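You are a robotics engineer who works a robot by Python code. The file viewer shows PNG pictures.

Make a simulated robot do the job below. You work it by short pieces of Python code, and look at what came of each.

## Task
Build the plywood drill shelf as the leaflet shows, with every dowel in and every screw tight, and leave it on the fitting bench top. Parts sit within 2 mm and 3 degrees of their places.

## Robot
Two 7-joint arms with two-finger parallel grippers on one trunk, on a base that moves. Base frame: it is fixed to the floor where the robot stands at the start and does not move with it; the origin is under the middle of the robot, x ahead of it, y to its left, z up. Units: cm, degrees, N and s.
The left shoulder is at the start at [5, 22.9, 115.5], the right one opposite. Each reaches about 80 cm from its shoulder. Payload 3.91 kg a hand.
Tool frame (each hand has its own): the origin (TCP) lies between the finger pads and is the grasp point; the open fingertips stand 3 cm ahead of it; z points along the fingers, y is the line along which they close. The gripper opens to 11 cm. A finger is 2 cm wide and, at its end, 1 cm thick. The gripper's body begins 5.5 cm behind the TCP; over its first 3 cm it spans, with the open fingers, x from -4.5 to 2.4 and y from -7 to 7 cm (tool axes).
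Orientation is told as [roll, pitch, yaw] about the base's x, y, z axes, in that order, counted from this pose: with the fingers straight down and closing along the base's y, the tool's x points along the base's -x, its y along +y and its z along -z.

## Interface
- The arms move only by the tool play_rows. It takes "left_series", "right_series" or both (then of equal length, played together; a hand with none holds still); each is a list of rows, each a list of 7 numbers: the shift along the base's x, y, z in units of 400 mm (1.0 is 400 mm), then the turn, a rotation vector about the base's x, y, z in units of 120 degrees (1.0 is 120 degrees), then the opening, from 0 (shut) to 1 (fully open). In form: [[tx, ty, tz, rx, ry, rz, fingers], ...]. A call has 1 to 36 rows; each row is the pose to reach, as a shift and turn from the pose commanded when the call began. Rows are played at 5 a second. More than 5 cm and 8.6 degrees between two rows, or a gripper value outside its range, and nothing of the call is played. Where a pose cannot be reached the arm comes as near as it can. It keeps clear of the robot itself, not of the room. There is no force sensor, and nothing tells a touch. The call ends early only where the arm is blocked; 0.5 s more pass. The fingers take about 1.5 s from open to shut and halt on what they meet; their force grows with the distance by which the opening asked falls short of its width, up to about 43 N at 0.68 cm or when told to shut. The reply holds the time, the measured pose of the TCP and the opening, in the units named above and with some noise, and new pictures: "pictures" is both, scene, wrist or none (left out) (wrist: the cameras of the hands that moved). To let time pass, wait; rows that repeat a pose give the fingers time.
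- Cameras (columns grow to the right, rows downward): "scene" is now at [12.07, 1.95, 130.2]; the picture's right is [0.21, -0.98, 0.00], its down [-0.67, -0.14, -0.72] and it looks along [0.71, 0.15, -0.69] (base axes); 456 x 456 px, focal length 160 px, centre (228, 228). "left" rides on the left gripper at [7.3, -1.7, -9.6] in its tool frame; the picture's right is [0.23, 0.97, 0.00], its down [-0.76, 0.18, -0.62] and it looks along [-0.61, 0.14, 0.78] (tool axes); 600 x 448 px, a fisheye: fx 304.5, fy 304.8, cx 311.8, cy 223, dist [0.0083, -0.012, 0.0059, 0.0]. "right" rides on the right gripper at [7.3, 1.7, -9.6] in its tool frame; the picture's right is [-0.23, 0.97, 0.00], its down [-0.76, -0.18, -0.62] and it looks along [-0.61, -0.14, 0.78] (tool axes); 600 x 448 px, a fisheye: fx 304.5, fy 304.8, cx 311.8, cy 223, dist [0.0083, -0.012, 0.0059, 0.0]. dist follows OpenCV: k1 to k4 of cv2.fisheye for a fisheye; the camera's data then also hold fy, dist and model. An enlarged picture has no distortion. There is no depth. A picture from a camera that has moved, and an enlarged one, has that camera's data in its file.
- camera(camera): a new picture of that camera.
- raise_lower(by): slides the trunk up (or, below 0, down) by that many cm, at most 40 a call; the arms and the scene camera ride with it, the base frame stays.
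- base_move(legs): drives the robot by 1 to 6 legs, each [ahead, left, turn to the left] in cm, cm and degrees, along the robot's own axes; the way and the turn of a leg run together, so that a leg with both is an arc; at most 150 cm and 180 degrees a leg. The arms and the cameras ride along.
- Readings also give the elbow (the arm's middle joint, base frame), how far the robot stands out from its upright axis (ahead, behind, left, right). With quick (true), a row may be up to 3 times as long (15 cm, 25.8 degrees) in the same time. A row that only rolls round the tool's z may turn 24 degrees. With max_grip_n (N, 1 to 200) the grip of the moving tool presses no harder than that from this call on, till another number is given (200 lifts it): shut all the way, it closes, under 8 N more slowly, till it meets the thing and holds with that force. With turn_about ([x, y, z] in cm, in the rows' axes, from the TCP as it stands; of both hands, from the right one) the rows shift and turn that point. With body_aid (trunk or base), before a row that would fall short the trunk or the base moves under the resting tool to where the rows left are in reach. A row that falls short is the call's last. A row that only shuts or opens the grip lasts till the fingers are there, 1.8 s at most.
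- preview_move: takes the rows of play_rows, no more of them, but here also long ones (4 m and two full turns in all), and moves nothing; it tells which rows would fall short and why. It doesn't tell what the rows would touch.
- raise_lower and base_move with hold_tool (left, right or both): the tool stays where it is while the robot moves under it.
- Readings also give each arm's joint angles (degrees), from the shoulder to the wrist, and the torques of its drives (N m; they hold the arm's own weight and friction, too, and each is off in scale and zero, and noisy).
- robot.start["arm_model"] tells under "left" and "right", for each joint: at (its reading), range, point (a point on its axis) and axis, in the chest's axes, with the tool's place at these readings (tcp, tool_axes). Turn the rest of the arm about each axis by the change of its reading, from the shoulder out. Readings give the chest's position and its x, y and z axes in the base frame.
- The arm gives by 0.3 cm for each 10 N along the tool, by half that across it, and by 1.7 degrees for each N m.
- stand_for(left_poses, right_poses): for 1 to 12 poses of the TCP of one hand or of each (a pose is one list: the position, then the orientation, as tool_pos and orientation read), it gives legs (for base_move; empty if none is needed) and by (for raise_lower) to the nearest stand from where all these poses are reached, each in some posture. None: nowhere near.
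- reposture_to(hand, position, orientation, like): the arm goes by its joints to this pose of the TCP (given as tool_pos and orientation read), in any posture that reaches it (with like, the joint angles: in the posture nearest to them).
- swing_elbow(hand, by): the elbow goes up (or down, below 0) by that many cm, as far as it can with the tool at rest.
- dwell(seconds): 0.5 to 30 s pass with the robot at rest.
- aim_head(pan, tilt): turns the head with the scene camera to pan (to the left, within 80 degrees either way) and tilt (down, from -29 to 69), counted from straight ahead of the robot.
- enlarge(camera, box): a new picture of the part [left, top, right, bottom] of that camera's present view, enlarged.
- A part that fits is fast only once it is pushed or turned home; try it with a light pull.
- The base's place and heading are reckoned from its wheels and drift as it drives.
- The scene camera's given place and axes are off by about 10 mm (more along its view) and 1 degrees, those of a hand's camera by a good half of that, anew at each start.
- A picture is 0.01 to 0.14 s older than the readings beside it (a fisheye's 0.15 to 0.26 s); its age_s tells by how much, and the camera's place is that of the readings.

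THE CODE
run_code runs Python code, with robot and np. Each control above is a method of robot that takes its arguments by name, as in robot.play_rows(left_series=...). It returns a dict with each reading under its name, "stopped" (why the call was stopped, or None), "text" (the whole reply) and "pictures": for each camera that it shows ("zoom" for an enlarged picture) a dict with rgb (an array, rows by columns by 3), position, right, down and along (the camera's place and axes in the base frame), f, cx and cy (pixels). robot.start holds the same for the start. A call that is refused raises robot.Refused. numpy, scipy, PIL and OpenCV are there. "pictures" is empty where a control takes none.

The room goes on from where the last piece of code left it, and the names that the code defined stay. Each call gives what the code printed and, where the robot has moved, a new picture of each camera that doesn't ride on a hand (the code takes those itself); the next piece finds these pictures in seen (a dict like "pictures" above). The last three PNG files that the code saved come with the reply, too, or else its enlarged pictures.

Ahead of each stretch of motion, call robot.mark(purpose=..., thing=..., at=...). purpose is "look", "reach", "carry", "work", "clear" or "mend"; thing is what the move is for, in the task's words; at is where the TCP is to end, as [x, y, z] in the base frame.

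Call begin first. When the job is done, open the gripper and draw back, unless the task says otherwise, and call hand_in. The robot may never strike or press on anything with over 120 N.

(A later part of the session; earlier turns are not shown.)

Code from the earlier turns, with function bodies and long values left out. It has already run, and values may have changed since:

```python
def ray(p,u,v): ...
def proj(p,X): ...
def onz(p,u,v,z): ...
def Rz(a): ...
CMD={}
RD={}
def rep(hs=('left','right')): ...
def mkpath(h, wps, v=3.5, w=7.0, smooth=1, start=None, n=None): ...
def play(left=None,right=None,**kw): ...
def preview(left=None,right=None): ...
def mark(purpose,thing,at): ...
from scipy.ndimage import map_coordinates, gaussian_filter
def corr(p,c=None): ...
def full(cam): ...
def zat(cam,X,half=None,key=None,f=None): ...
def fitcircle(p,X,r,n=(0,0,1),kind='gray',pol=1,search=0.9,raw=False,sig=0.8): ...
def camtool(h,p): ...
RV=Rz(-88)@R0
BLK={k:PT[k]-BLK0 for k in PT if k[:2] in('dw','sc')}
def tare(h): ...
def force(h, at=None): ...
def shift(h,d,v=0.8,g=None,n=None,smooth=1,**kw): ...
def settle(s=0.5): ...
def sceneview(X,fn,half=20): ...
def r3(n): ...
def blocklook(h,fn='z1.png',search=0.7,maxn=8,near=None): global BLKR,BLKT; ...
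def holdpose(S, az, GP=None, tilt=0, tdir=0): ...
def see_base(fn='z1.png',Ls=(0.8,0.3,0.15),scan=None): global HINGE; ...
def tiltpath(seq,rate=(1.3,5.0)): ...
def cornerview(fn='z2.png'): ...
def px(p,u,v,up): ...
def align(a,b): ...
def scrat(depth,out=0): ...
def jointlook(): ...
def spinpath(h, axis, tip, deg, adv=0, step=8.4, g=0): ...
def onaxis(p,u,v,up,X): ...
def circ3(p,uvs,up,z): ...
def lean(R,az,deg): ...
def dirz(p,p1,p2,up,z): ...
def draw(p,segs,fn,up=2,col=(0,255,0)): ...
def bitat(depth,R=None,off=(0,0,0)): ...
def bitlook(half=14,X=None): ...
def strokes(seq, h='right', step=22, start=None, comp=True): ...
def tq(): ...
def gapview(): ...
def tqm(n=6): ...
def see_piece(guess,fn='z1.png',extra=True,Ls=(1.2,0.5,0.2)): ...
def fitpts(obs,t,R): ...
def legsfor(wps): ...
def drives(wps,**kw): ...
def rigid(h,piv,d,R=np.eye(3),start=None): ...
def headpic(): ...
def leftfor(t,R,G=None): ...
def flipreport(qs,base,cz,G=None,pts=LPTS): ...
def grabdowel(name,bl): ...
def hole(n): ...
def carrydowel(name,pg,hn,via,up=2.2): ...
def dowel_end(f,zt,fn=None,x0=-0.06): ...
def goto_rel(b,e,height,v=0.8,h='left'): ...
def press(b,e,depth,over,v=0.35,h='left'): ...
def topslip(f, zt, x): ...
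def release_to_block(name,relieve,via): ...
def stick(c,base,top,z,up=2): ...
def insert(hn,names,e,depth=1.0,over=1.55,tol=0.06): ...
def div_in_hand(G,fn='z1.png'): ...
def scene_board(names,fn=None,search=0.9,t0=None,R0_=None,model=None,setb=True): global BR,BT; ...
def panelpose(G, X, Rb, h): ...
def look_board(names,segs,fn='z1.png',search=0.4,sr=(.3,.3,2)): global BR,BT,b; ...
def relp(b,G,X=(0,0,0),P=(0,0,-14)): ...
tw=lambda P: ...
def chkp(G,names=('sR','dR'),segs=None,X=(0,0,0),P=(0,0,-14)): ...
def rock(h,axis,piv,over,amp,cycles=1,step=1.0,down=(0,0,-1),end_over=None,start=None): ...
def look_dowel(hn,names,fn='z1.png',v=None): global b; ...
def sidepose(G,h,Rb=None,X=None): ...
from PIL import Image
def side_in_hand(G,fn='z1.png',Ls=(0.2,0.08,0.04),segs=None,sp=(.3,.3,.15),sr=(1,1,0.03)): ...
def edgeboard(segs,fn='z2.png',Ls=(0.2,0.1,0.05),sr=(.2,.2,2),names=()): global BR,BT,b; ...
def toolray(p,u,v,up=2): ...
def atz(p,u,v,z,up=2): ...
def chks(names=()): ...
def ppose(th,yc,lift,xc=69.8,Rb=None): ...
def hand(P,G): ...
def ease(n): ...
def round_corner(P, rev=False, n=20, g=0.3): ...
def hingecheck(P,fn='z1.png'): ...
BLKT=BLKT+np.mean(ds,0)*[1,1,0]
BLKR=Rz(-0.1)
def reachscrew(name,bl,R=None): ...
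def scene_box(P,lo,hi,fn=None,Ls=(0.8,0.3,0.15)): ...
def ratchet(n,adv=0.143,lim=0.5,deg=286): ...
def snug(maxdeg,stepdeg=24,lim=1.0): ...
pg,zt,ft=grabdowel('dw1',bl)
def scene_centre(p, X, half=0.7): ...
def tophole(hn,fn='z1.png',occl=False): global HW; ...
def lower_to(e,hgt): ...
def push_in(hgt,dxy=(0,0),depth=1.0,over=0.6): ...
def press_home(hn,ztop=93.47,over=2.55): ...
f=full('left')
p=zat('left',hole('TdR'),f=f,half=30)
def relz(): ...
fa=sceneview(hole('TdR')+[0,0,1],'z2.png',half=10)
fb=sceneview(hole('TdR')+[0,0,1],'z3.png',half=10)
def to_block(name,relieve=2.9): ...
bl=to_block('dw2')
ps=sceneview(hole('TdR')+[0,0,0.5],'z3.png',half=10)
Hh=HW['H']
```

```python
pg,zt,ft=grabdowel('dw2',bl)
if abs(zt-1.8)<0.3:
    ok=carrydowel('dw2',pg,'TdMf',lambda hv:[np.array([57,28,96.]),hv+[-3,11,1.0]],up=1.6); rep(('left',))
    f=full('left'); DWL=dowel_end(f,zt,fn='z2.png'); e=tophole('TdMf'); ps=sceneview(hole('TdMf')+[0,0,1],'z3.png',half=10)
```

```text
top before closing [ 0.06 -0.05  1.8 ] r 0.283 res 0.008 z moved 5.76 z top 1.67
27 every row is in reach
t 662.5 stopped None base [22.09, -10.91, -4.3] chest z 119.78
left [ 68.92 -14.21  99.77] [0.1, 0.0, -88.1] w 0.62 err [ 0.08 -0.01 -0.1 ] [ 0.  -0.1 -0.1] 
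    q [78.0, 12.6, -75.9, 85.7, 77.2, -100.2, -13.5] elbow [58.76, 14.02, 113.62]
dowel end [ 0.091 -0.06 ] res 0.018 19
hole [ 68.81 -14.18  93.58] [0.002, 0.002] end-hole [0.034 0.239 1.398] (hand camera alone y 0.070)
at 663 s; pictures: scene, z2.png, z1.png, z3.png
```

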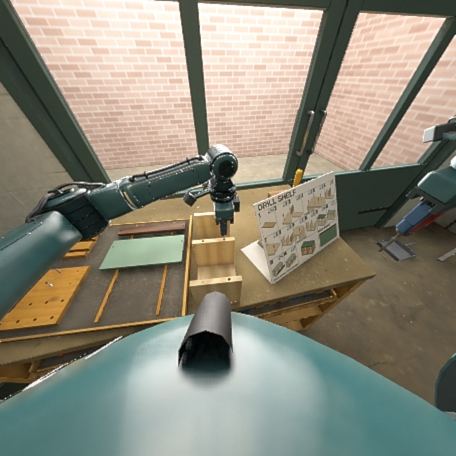

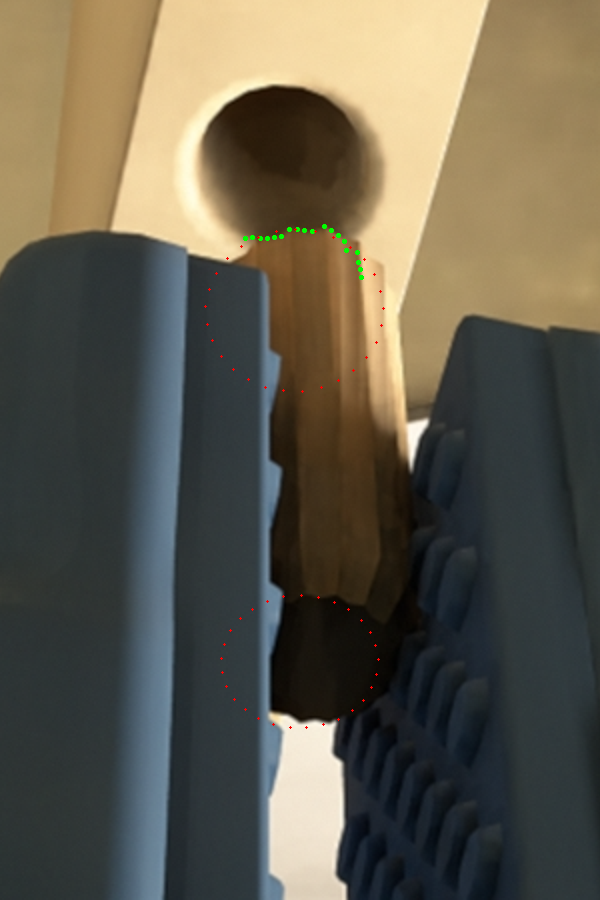

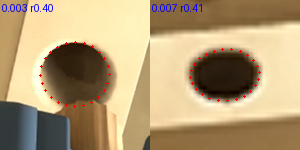

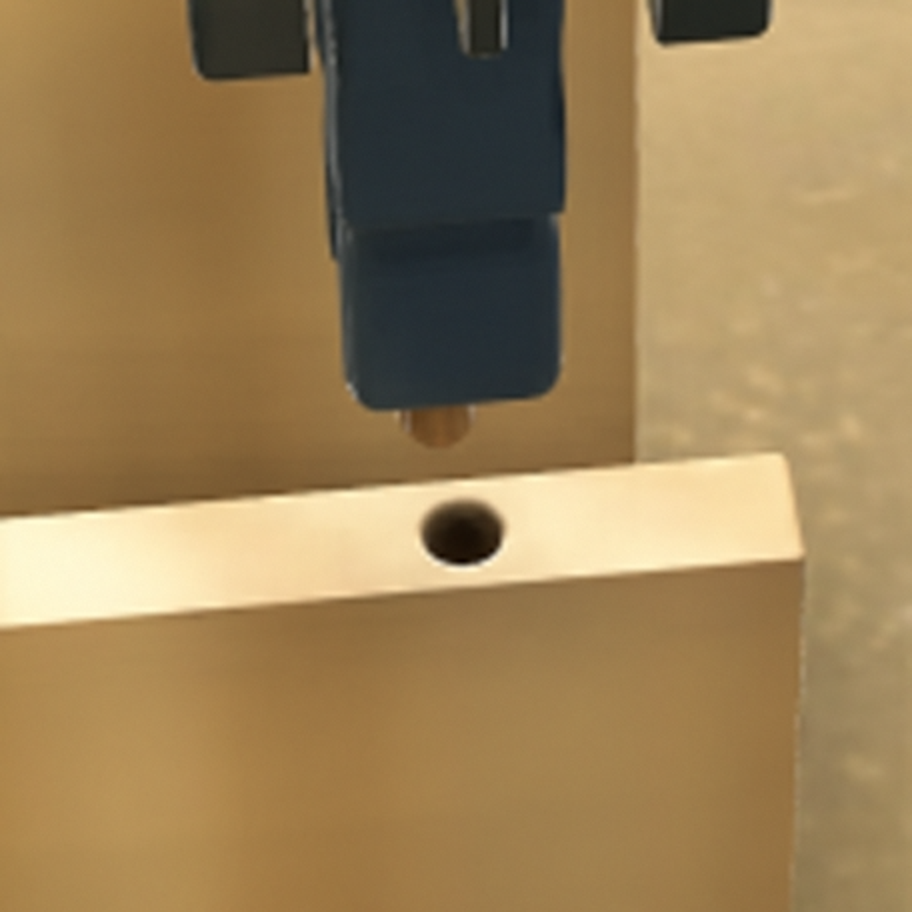

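```python
def nearlook(hn):
    f=full('left'); p=zat('left',hole(hn),f=f,half=30); Image.fromarray(p['rgb']).save('z2.png'); ps=sceneview(hole(hn)+[0,0,1],'z3.png',half=10); rep(('left',))
DWL[1]=0.035; e=tophole('TdMf'); lower_to(e*[1,0.92,1],0.4); tare('left'); nearlook('TdMf')
```

```text
hole [ 68.81 -14.18  93.58] [0.003, 0.003] end-hole [0.129 0.202 1.399] (hand camera alone y 0.072)
t 663.9 stopped None base [22.09, -10.91, -4.3] chest z 119.78
left [ 68.67 -14.38  98.79] [0.1, 0.0, -88.1] w 0.62 err [-0.04  0.   -0.08] [ 0.  -0.1 -0.1] 
    q [77.1, 12.3, -76.5, 85.6, 76.4, -99.4, -13.4] elbow [58.9, 13.77, 113.18]
at 664 s; pictures: scene, z1.png, z2.png, z3.png
```

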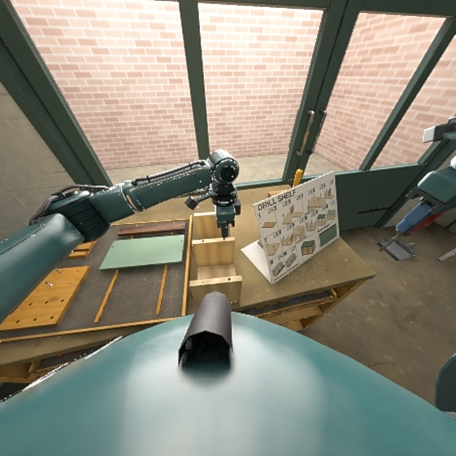

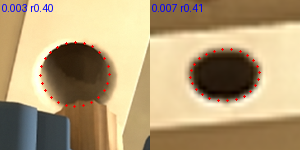

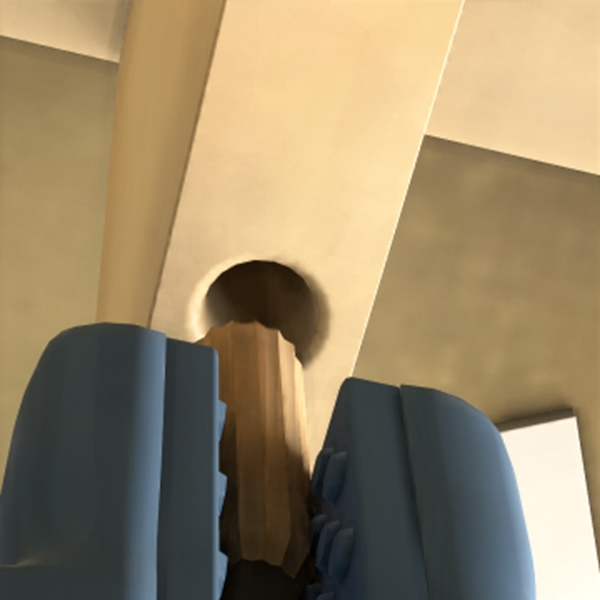

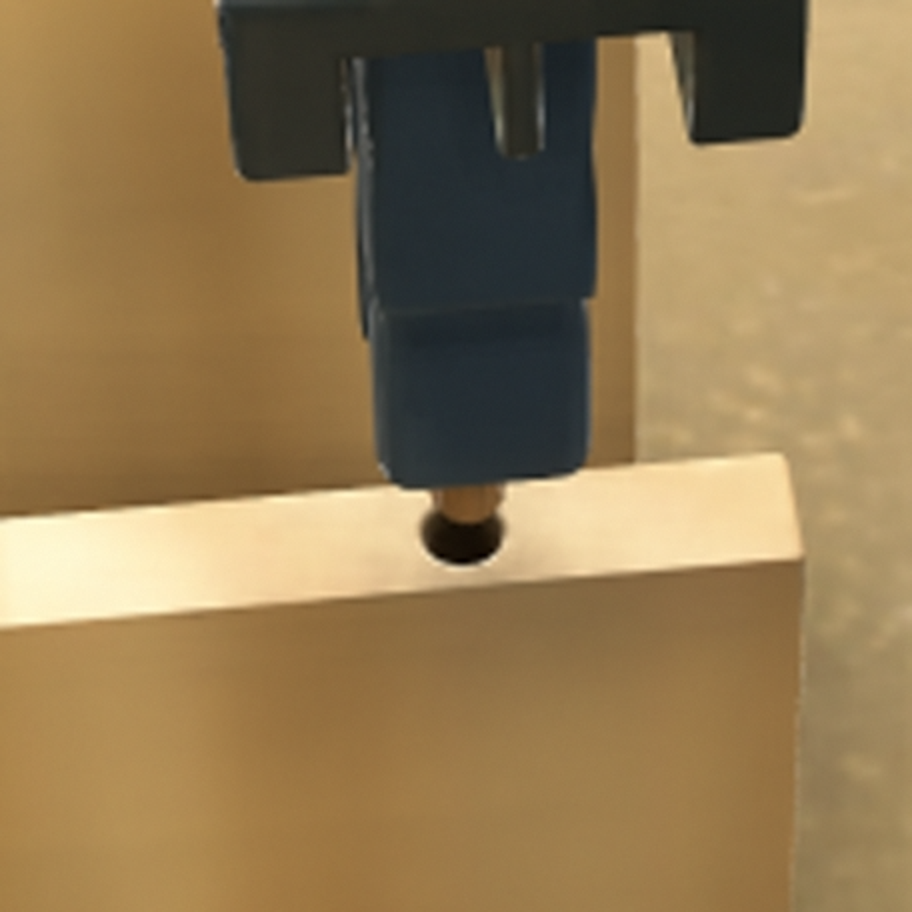

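```python
f=push_in(0.5,(0.08,0.03)); nearlook('TdMf')
```

```text
F [ 0.6 -2.5 -9.1] TCP z [68.75, -14.26, 97.14] dowel top in tool 1.49 (was 1.67)
t 666.1 stopped None base [22.09, -10.91, -4.3] chest z 119.8
left [ 68.75 -14.26  97.14] [0.2, -0.1, -88.1] w 0.62 err [-0.04  0.09  0.37] [-0.09 -0.2  -0.1 ] 
    q [75.5, 12.6, -77.4, 85.2, 74.9, -97.8, -14.0] elbow [59.01, 13.84, 112.34]
at 666 s; pictures: scene, z2.png, z3.png
```

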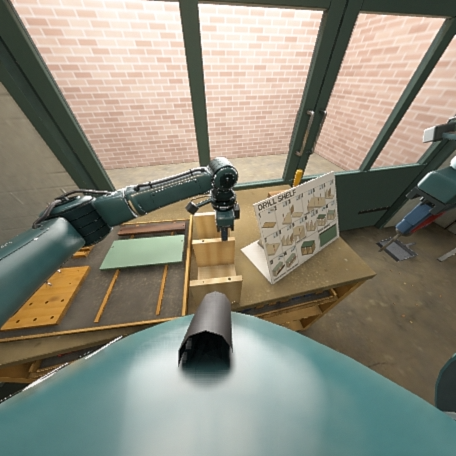

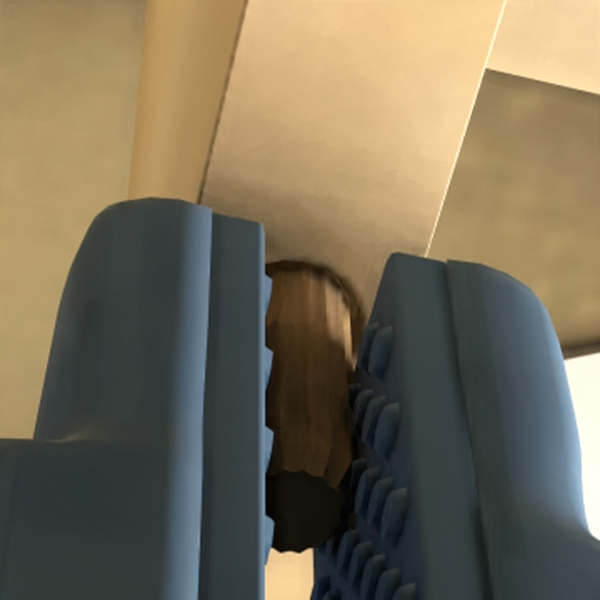

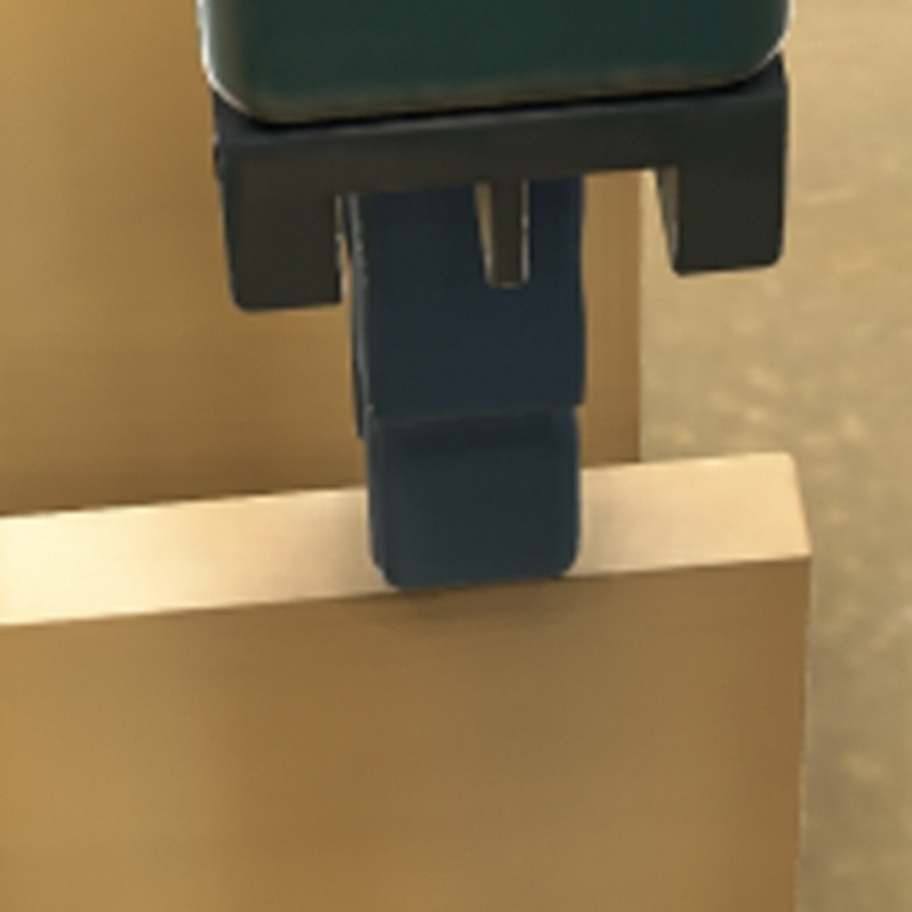

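```python
zt=1.5; press_home('TdMf',ztop=93.55,over=2.8)
if abs(RD['left_tool_pos'][2]-97.5)<0.3:
    bl=to_block('dw7',relieve=2.8); ps=sceneview(hole('TdMf')+[0,0,0.5],'z3.png',half=10); Hh=HW['H']; print([((proj(corr(ps),Hh+[0,0,z])[0]+.5)*2).round(1) for z in (0,0.8,1.0,1.2)])
```

```text
F [  2.8   0.7 -48.3] TCP [68.8, -14.52, 97.4] w 0.0 stands out 0.85
21 every row is in reach
t 676.0 stopped None base [22.09, -10.91, -4.3] chest z 119.53
left [58.12 53.23 89.49] [0.0, 0.1, -88.2] w 2.44 err [-0.02 -0.03 -0.11] [ 0.1  0.  -0.2] 
    q [50.0, 90.9, -73.1, 69.0, 99.1, -68.8, -107.5] elbow [32.21, 41.99, 119.24]
block [53.766 38.74  81.925] [-0.001  0.045  0.566] res 0.051 ['dw7', 'sc2', 'sc5']
dw7 [-0.11 -0.05  7.55]
[array([463.4, 488.2]), array([461.8, 435.9]), array([461.3, 422.6]), array([460.9, 409.3])]
at 676 s; pictures: scene, z1.png, z3.png
```

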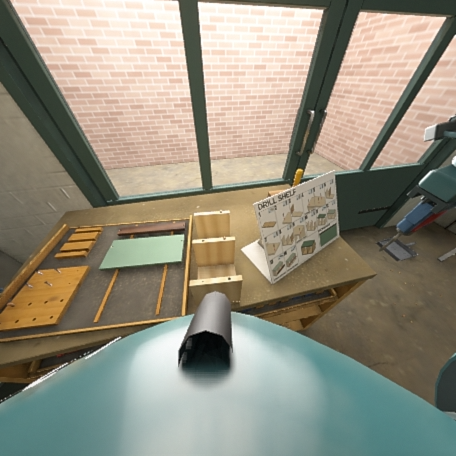

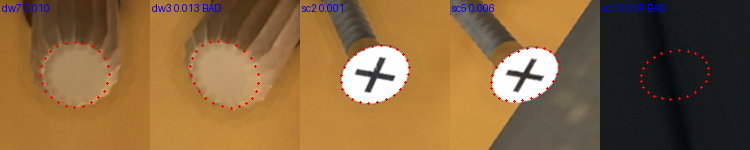

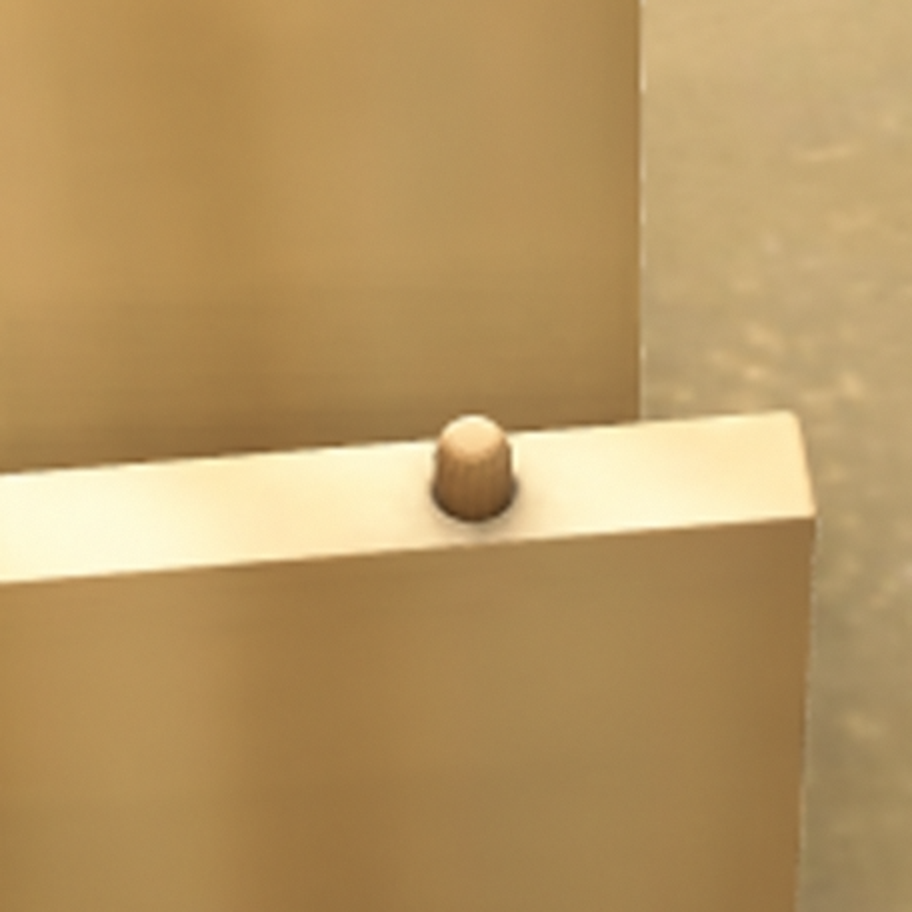

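```python
BLKT[2]=82.06; BLKR=Rz(-0.3); BLKT[:2]=[53.55,39.0]
pg,zt,ft=grabdowel('dw7',bl)
if abs(zt-1.8)<0.3:
    ok=carrydowel('dw7',pg,'TdMb',lambda hv:[np.array([60,30,96.]),hv+[-2,11,1.0]],up=1.6); rep(('left',))
    f=full('left'); DWL=dowel_end(f,zt,fn='z2.png'); DWL[1]=0.035; e=tophole('TdMb',fn=None) if False else tophole('TdMb'); ps=sceneview(hole('TdMb')+[0,-3,1],'z3.png',half=10); Image.fromarray(f['rgb']).save('z2.png')
```

```text
top before closing [-0.   -0.01  1.8 ] r 0.249 res 0.007 z moved 5.73 z top 1.82
26 every row is in reach
t 684.7 stopped None base [22.09, -10.91, -4.3] chest z 119.52
left [68.54 -7.2  99.9 ] [0.1, 0.1, -88.2] w 0.61 err [-0.09 -0.    0.03] [ 0.1 -0.1 -0.2] 
    q [77.6, 24.8, -75.1, 95.7, 79.6, -100.5, -15.6] elbow [57.85, 20.27, 113.68]
dowel end [-0.014  0.015] res 0.008 19
hole [68.6  -7.34 93.6 ] [0.022, 0.022] end-hole [-0.025 -0.211  1.463] (hand camera alone y 0.090)
at 685 s; pictures: scene, z1.png, z3.png, z2.png
```

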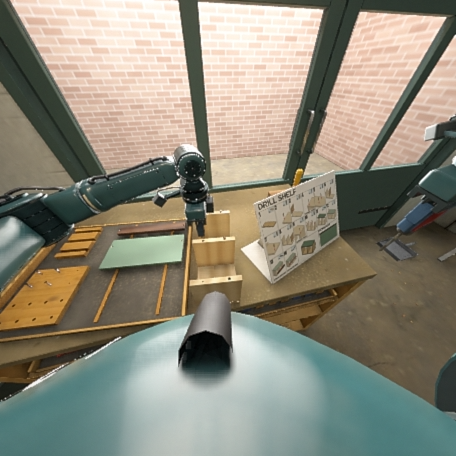

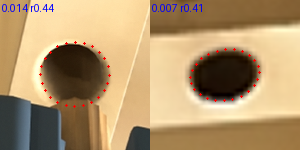

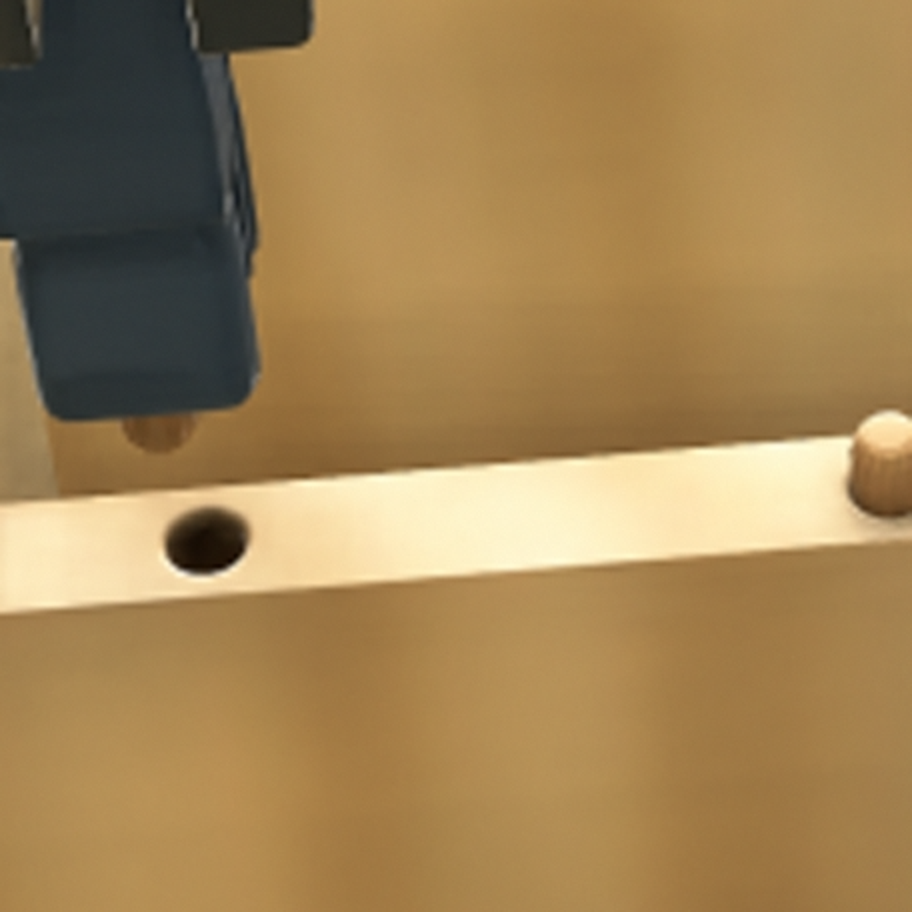

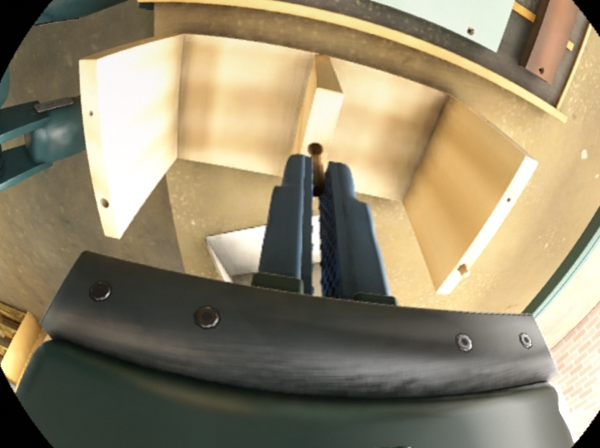

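```python
def scene_dy(ps,ud,vd,uh,vh,x):
    o,d=ray(*px(ps,ud,vd,2)); A=o+d*(x+e[0]-o[0])/d[0]; o,d=ray(*px(ps,uh,vh,2)); B_=o+d*(x-o[0])/d[0]; print(A.round(2),B_.round(2)); return A[1]-B_[1]
e[1]=scene_dy(ps,160,424,206,541,HW['H'][0]); print(e)
f=full('left'); p=zat('left',hole('TdR')+[0,0,0.4],f=f,half=20); Image.fromarray(p['rgb']).resize((1200,1200),Image.BICUBIC).save('z1.png')
p2=zat('left',hole('TdMb'),f=f,half=30); Image.fromarray(p2['rgb']).save('z2.png')
pd=sceneview(hole('TdMf')+[0,0,0.5],'z3.png',half=5)
```

```text
[68.58 -7.05 95.39] [68.6  -7.3  93.58]
[-0.025  0.25   1.463]
at 685 s; pictures: z1.png, z2.png, z3.png
```

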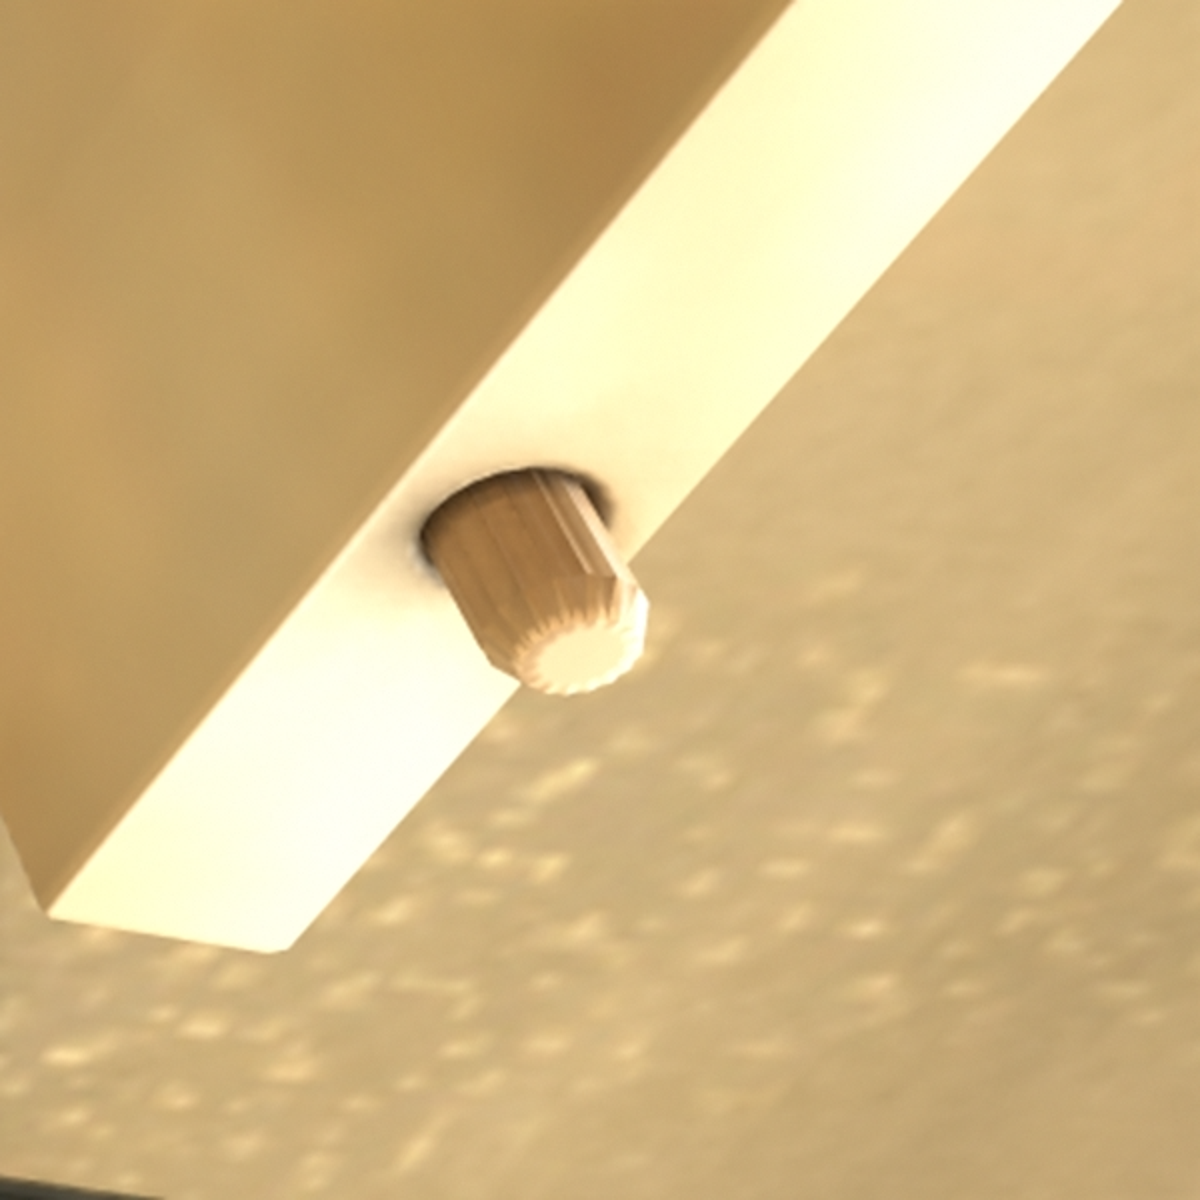

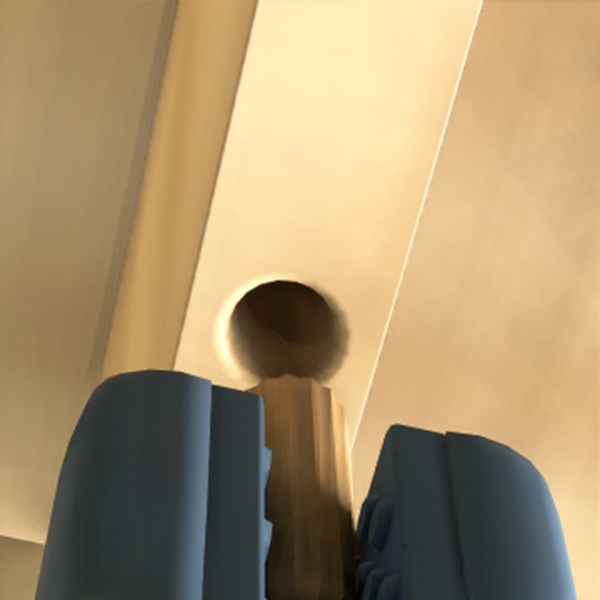

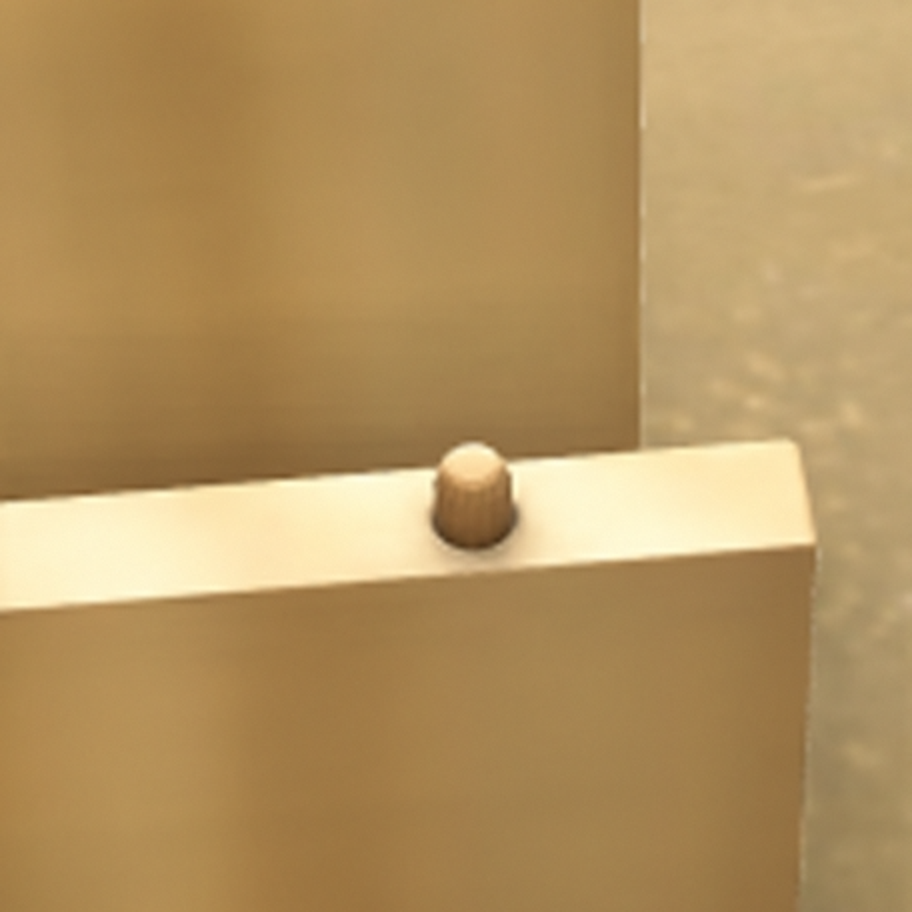

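```python
def mid_edges(p,e1,e2,z,up=2):
    return onz(*px(p,*e1,up),z-0.03),onz(*px(p,*e2,up),z-0.03)
# far dowel: hand camera. centre line of the panel top from its two edges
A1,A2=onz(*px(p,793,0,2),93.44),onz(*px(p,46,910,2),93.44); B1,B2=onz(*px(p,1121,0,2),93.44),onz(*px(p,290,948,2),93.44)
print('thickness',np.cross((A2-A1)/np.linalg.norm(A2-A1),B1-A1)[2]); M1,M2=(A1+B1)/2,(A2+B2)/2; n=np.cross(M2-M1,[0,0,1]); n/=np.linalg.norm(n)
o,d=ray(*px(p,579,652,2)); Xt=o+d*((M1-o)@n)/(d@n); print('far dowel top',Xt,'out %.3f'%(Xt[2]-93.47))
print('by base',stick(p,(514,528),(579,652),93.47))
A1,B1=onz(*px(pd,474,464,2),93.55),onz(*px(pd,474,573,2),93.55); print(A1,B1); xm=(A1[0]+B1[0])/2; o,d=ray(*px(pd,473,465,2)); print('divider dowel top',o+d*(xm-o[0])/d[0]-[0,0,93.58])
```

```text
thickness 1.465270906536456
far dowel top [ 82.975 -13.865  94.26 ] out 0.790
by base [-0.01 -0.02  0.81]
[ 69.531 -14.342  93.55 ] [ 68.035 -14.243  93.55 ]
divider dowel top [ 68.783 -14.298   0.778]
at 685 s; pictures: none, as the robot has not moved
```

```python
e=np.array([0.04,0.22,1.46]); lower_to(e,0.4); tare('left'); nearlook('TdMb')
```

```text
t 686.1 stopped None base [22.09, -10.91, -4.3] chest z 119.52
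left [68.47 -7.53 98.85] [0.1, 0.1, -88.2] w 0.61 err [-0.12 -0.11  0.04] [ 0.1 -0.1 -0.2] 
    q [76.6, 24.4, -75.8, 95.3, 78.5, -99.5, -15.6] elbow [57.6, 20.06, 113.08]
at 686 s; pictures: scene, z2.png, z3.png
```

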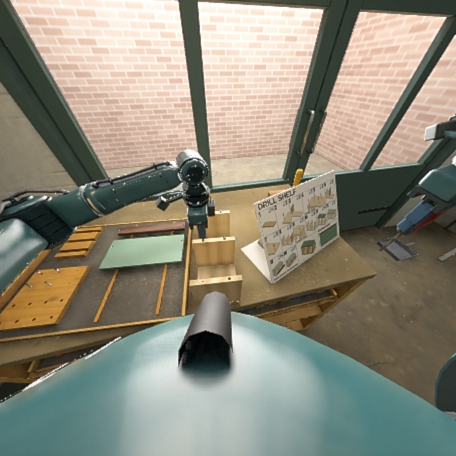

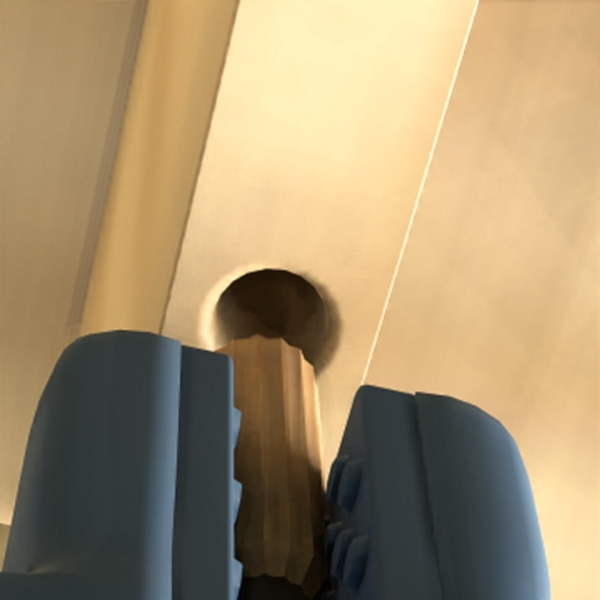

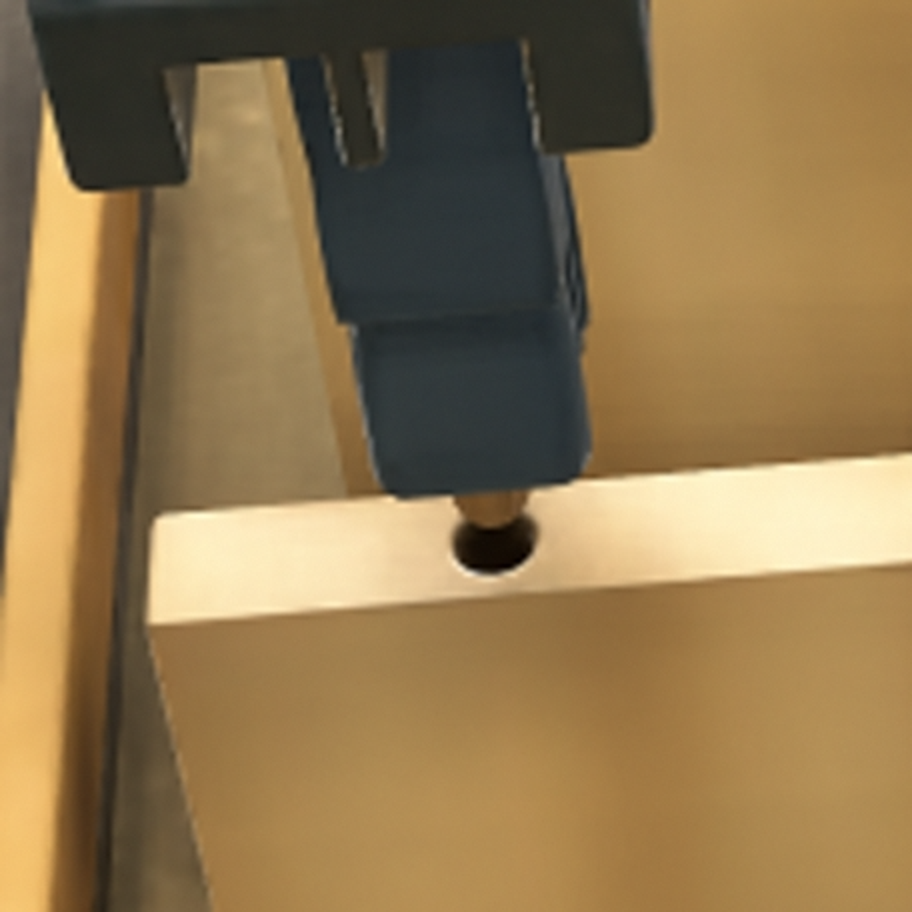

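```python
z0=RD['left_tool_pos'][2]; f=push_in(0.45,(0.06,0.03)); z1=topslip(f,zt,DWL[0]); dep=z0-RD['left_tool_pos'][2]-0.45-max(zt-z1,0); print('depth',dep)
if dep>0.6:
    zt=min(zt,z1); press_home('TdMb',ztop=93.55,over=2.8)
    if abs(RD['left_tool_pos'][2]-97.45)<0.3:
        bl=to_block('dw3',relieve=2.8); pd=sceneview(hole('TdMb')+[0,-3,0.5],'z3.png',half=12)
```

```text
F [ 2.5 -1.9 -7.5] TCP z [68.49, -7.38, 97.09] dowel top in tool 1.82 (was 1.82)
depth 1.3075867822931593
F [  6.6  -8.1 -47. ] TCP [68.62, -7.34, 97.32] w 0.0 stands out 0.77
20 every row is in reach
t 698.2 stopped None base [22.09, -10.91, -4.3] chest z 119.45
left [53.06 53.04 89.58] [-0.1, 0.0, -88.1] w 2.39 err [-0.06 -0.05  0.02] [-0.   0.1 -0.1] 
    q [54.8, 99.8, -83.7, 78.5, 102.4, -63.7, -107.9] elbow [28.41, 42.03, 121.56]
block [53.526 39.027 82.202] [ 0.    -0.    -0.114] res 0.000 ['dw3', 'sc2']
dw3 [-0.03 -0.03  7.44]
at 698 s; pictures: scene, z1.png, z3.png
```

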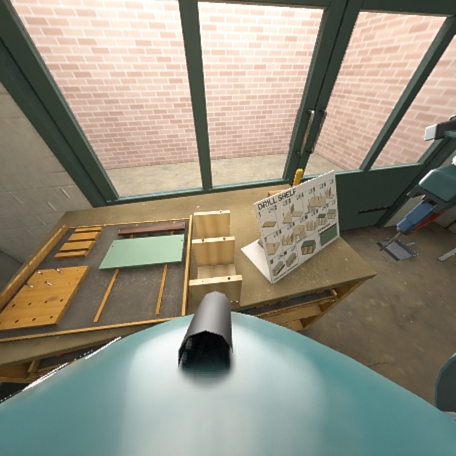

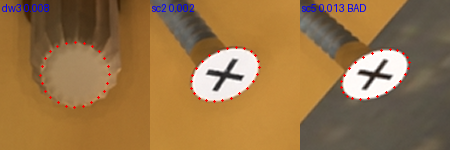

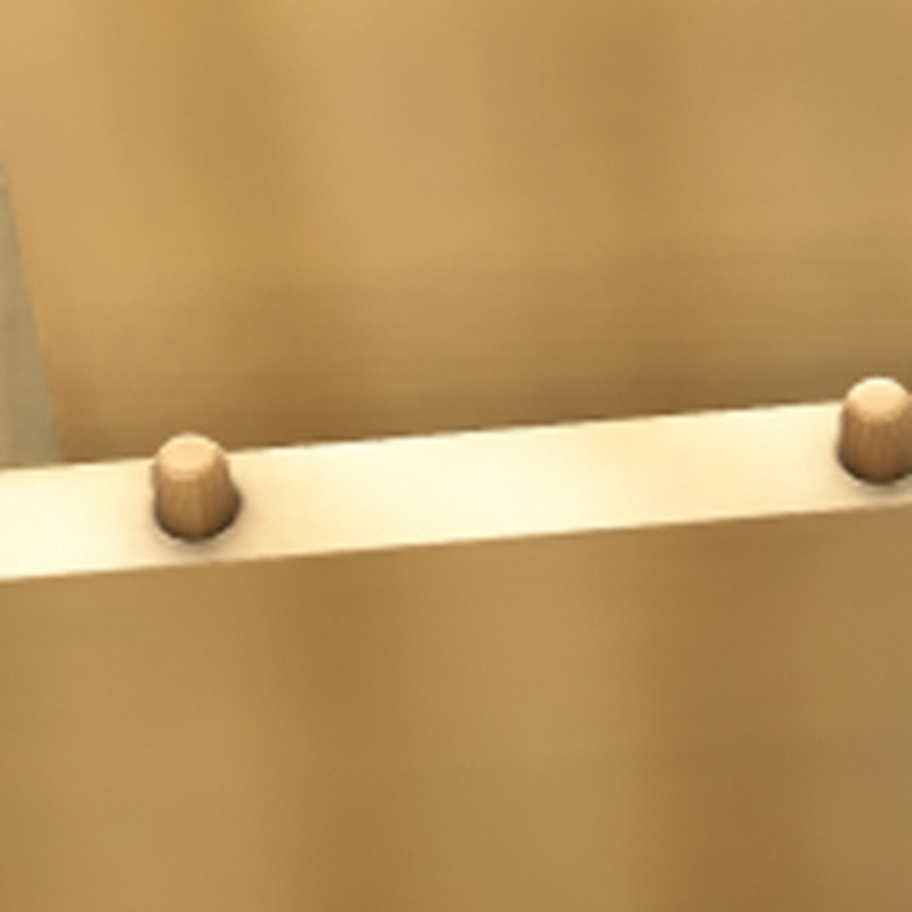

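```python
BLKT[2]=82.08
pg,zt,ft=grabdowel('dw3',bl)
if abs(zt-1.8)<0.3:
    ok=carrydowel('dw3',pg,'TdL',lambda hv:[np.array([54,28,96.]),hv+[0,11,1.0]],up=1.6); rep(('left',))
    f=full('left'); DWL=dowel_end(f,zt,fn=None); DWL[1]=0.035; e=tophole('TdL'); ps=sceneview(hole('TdL')+[0,0,1],'z3.png',half=14); p2=zat('left',hole('TdL'),f=f,half=30); Image.fromarray(p2['rgb']).save('z2.png')
```

```text
top before closing [-0.05 -0.02  1.8 ] r 0.288 res 0.009 z moved 5.83 z top 1.61
28 every row is in reach
t 706.9 stopped None base [22.09, -10.91, -4.3] chest z 119.47
left [ 54.67 -14.62  99.79] [-0.1, -0.1, -88.1] w 0.61 err [ 0.07 -0.   -0.08] [-0.1  0.1 -0.1] 
    q [80.9, 14.6, -82.9, 114.0, 83.9, -97.7, 14.4] elbow [59.05, 14.92, 114.95]
dowel end [ 0.031 -0.022] res 0.005 19
hole [ 54.59 -14.58  93.64] [0.043, 0.043] end-hole [ 0.062 -0.197  1.547] (hand camera alone y -0.068)
at 707 s; pictures: scene, z1.png, z3.png, z2.png
```

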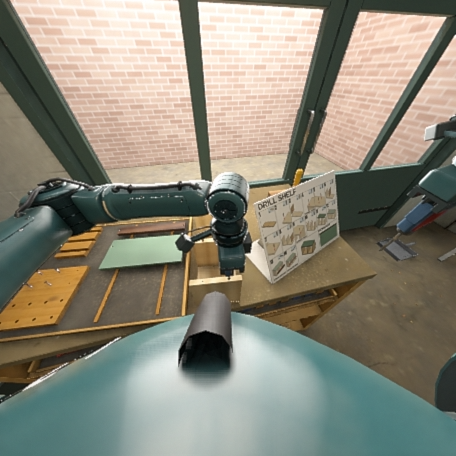

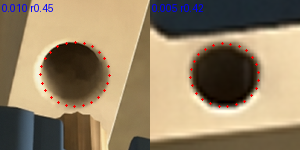

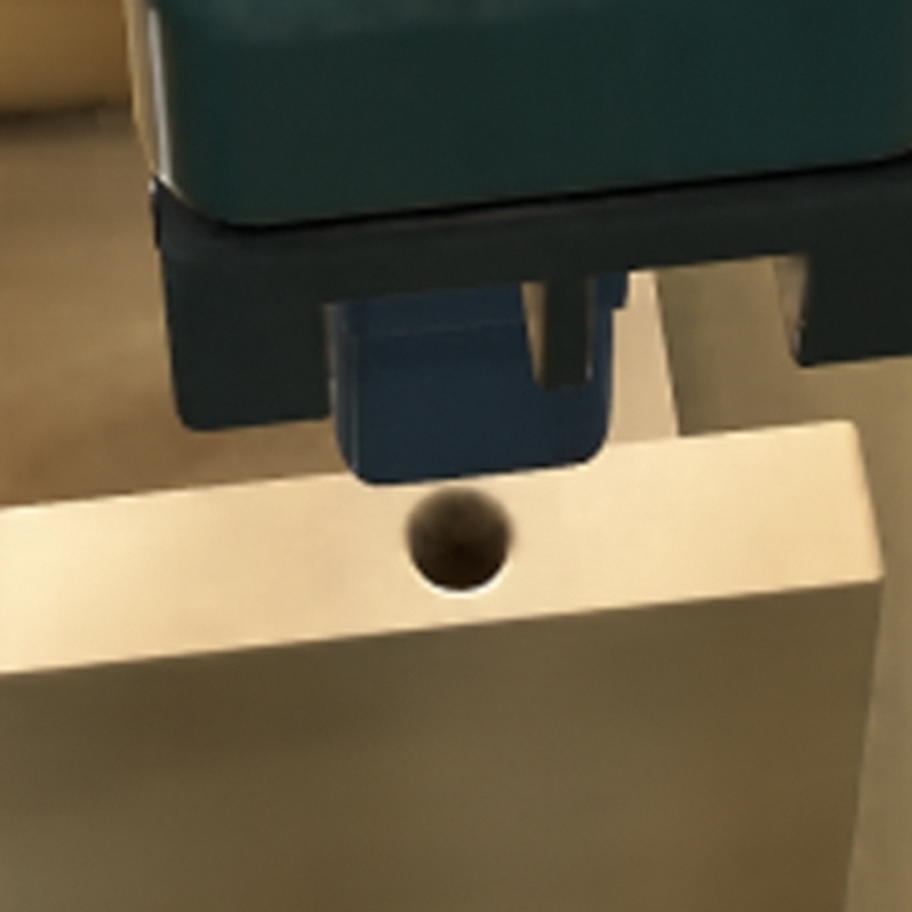

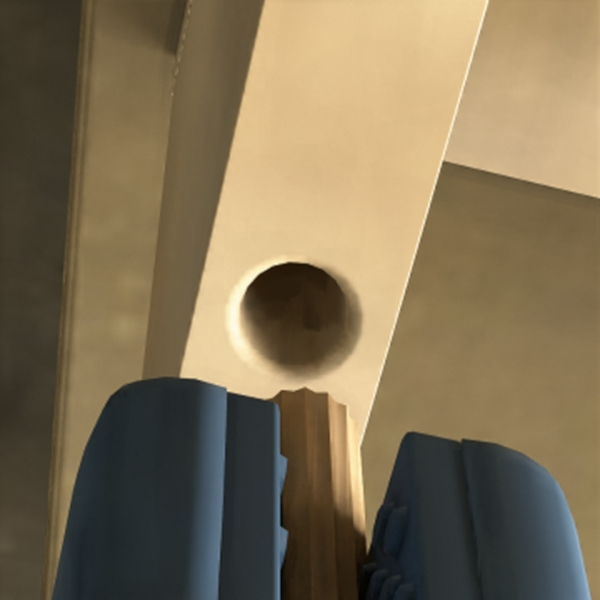

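```python
T=HW['T']; o,d=ray(*px(ps,474,420,2)); A=o+d*(T[0]-1.1-o[0])/d[0]; o,d=ray(*px(ps,459,540,2)); B_=o+d*(HW['H'][0]-o[0])/d[0]; print(A,B_)
ey=A[1]+0.04+(DWL[0]+0.06)-B_[1]; print(ey)
e=np.array([0.07,ey,T[2]-DWL[2]-93.5]); print(e)
if abs(ey)<0.25:
    lower_to(e*[0.8,0.9,1],0.4); tare('left'); f=full('left'); p=zat('left',hole('TdL'),f=f,half=30); Image.fromarray(p['rgb']).save('z2.png'); ps=sceneview(hole('TdL')+[0,0,1],'z3.png',half=14); rep(('left',))
```

```text
[ 53.562 -14.579  97.363] [ 54.593 -14.556  93.574]
0.10874646077630423
[0.07  0.109 1.69 ]
t 708.6 stopped None base [22.09, -10.91, -4.3] chest z 119.47
left [ 54.48 -14.74  98.69] [-0.1, -0.1, -88.1] w 0.61 err [-0.06 -0.02  0.11] [-0.1  0.1 -0.1] 
    q [79.7, 14.5, -84.3, 113.9, 82.2, -96.7, 14.4] elbow [59.21, 15.08, 114.21]
at 709 s; pictures: scene, z2.png, z3.png
```

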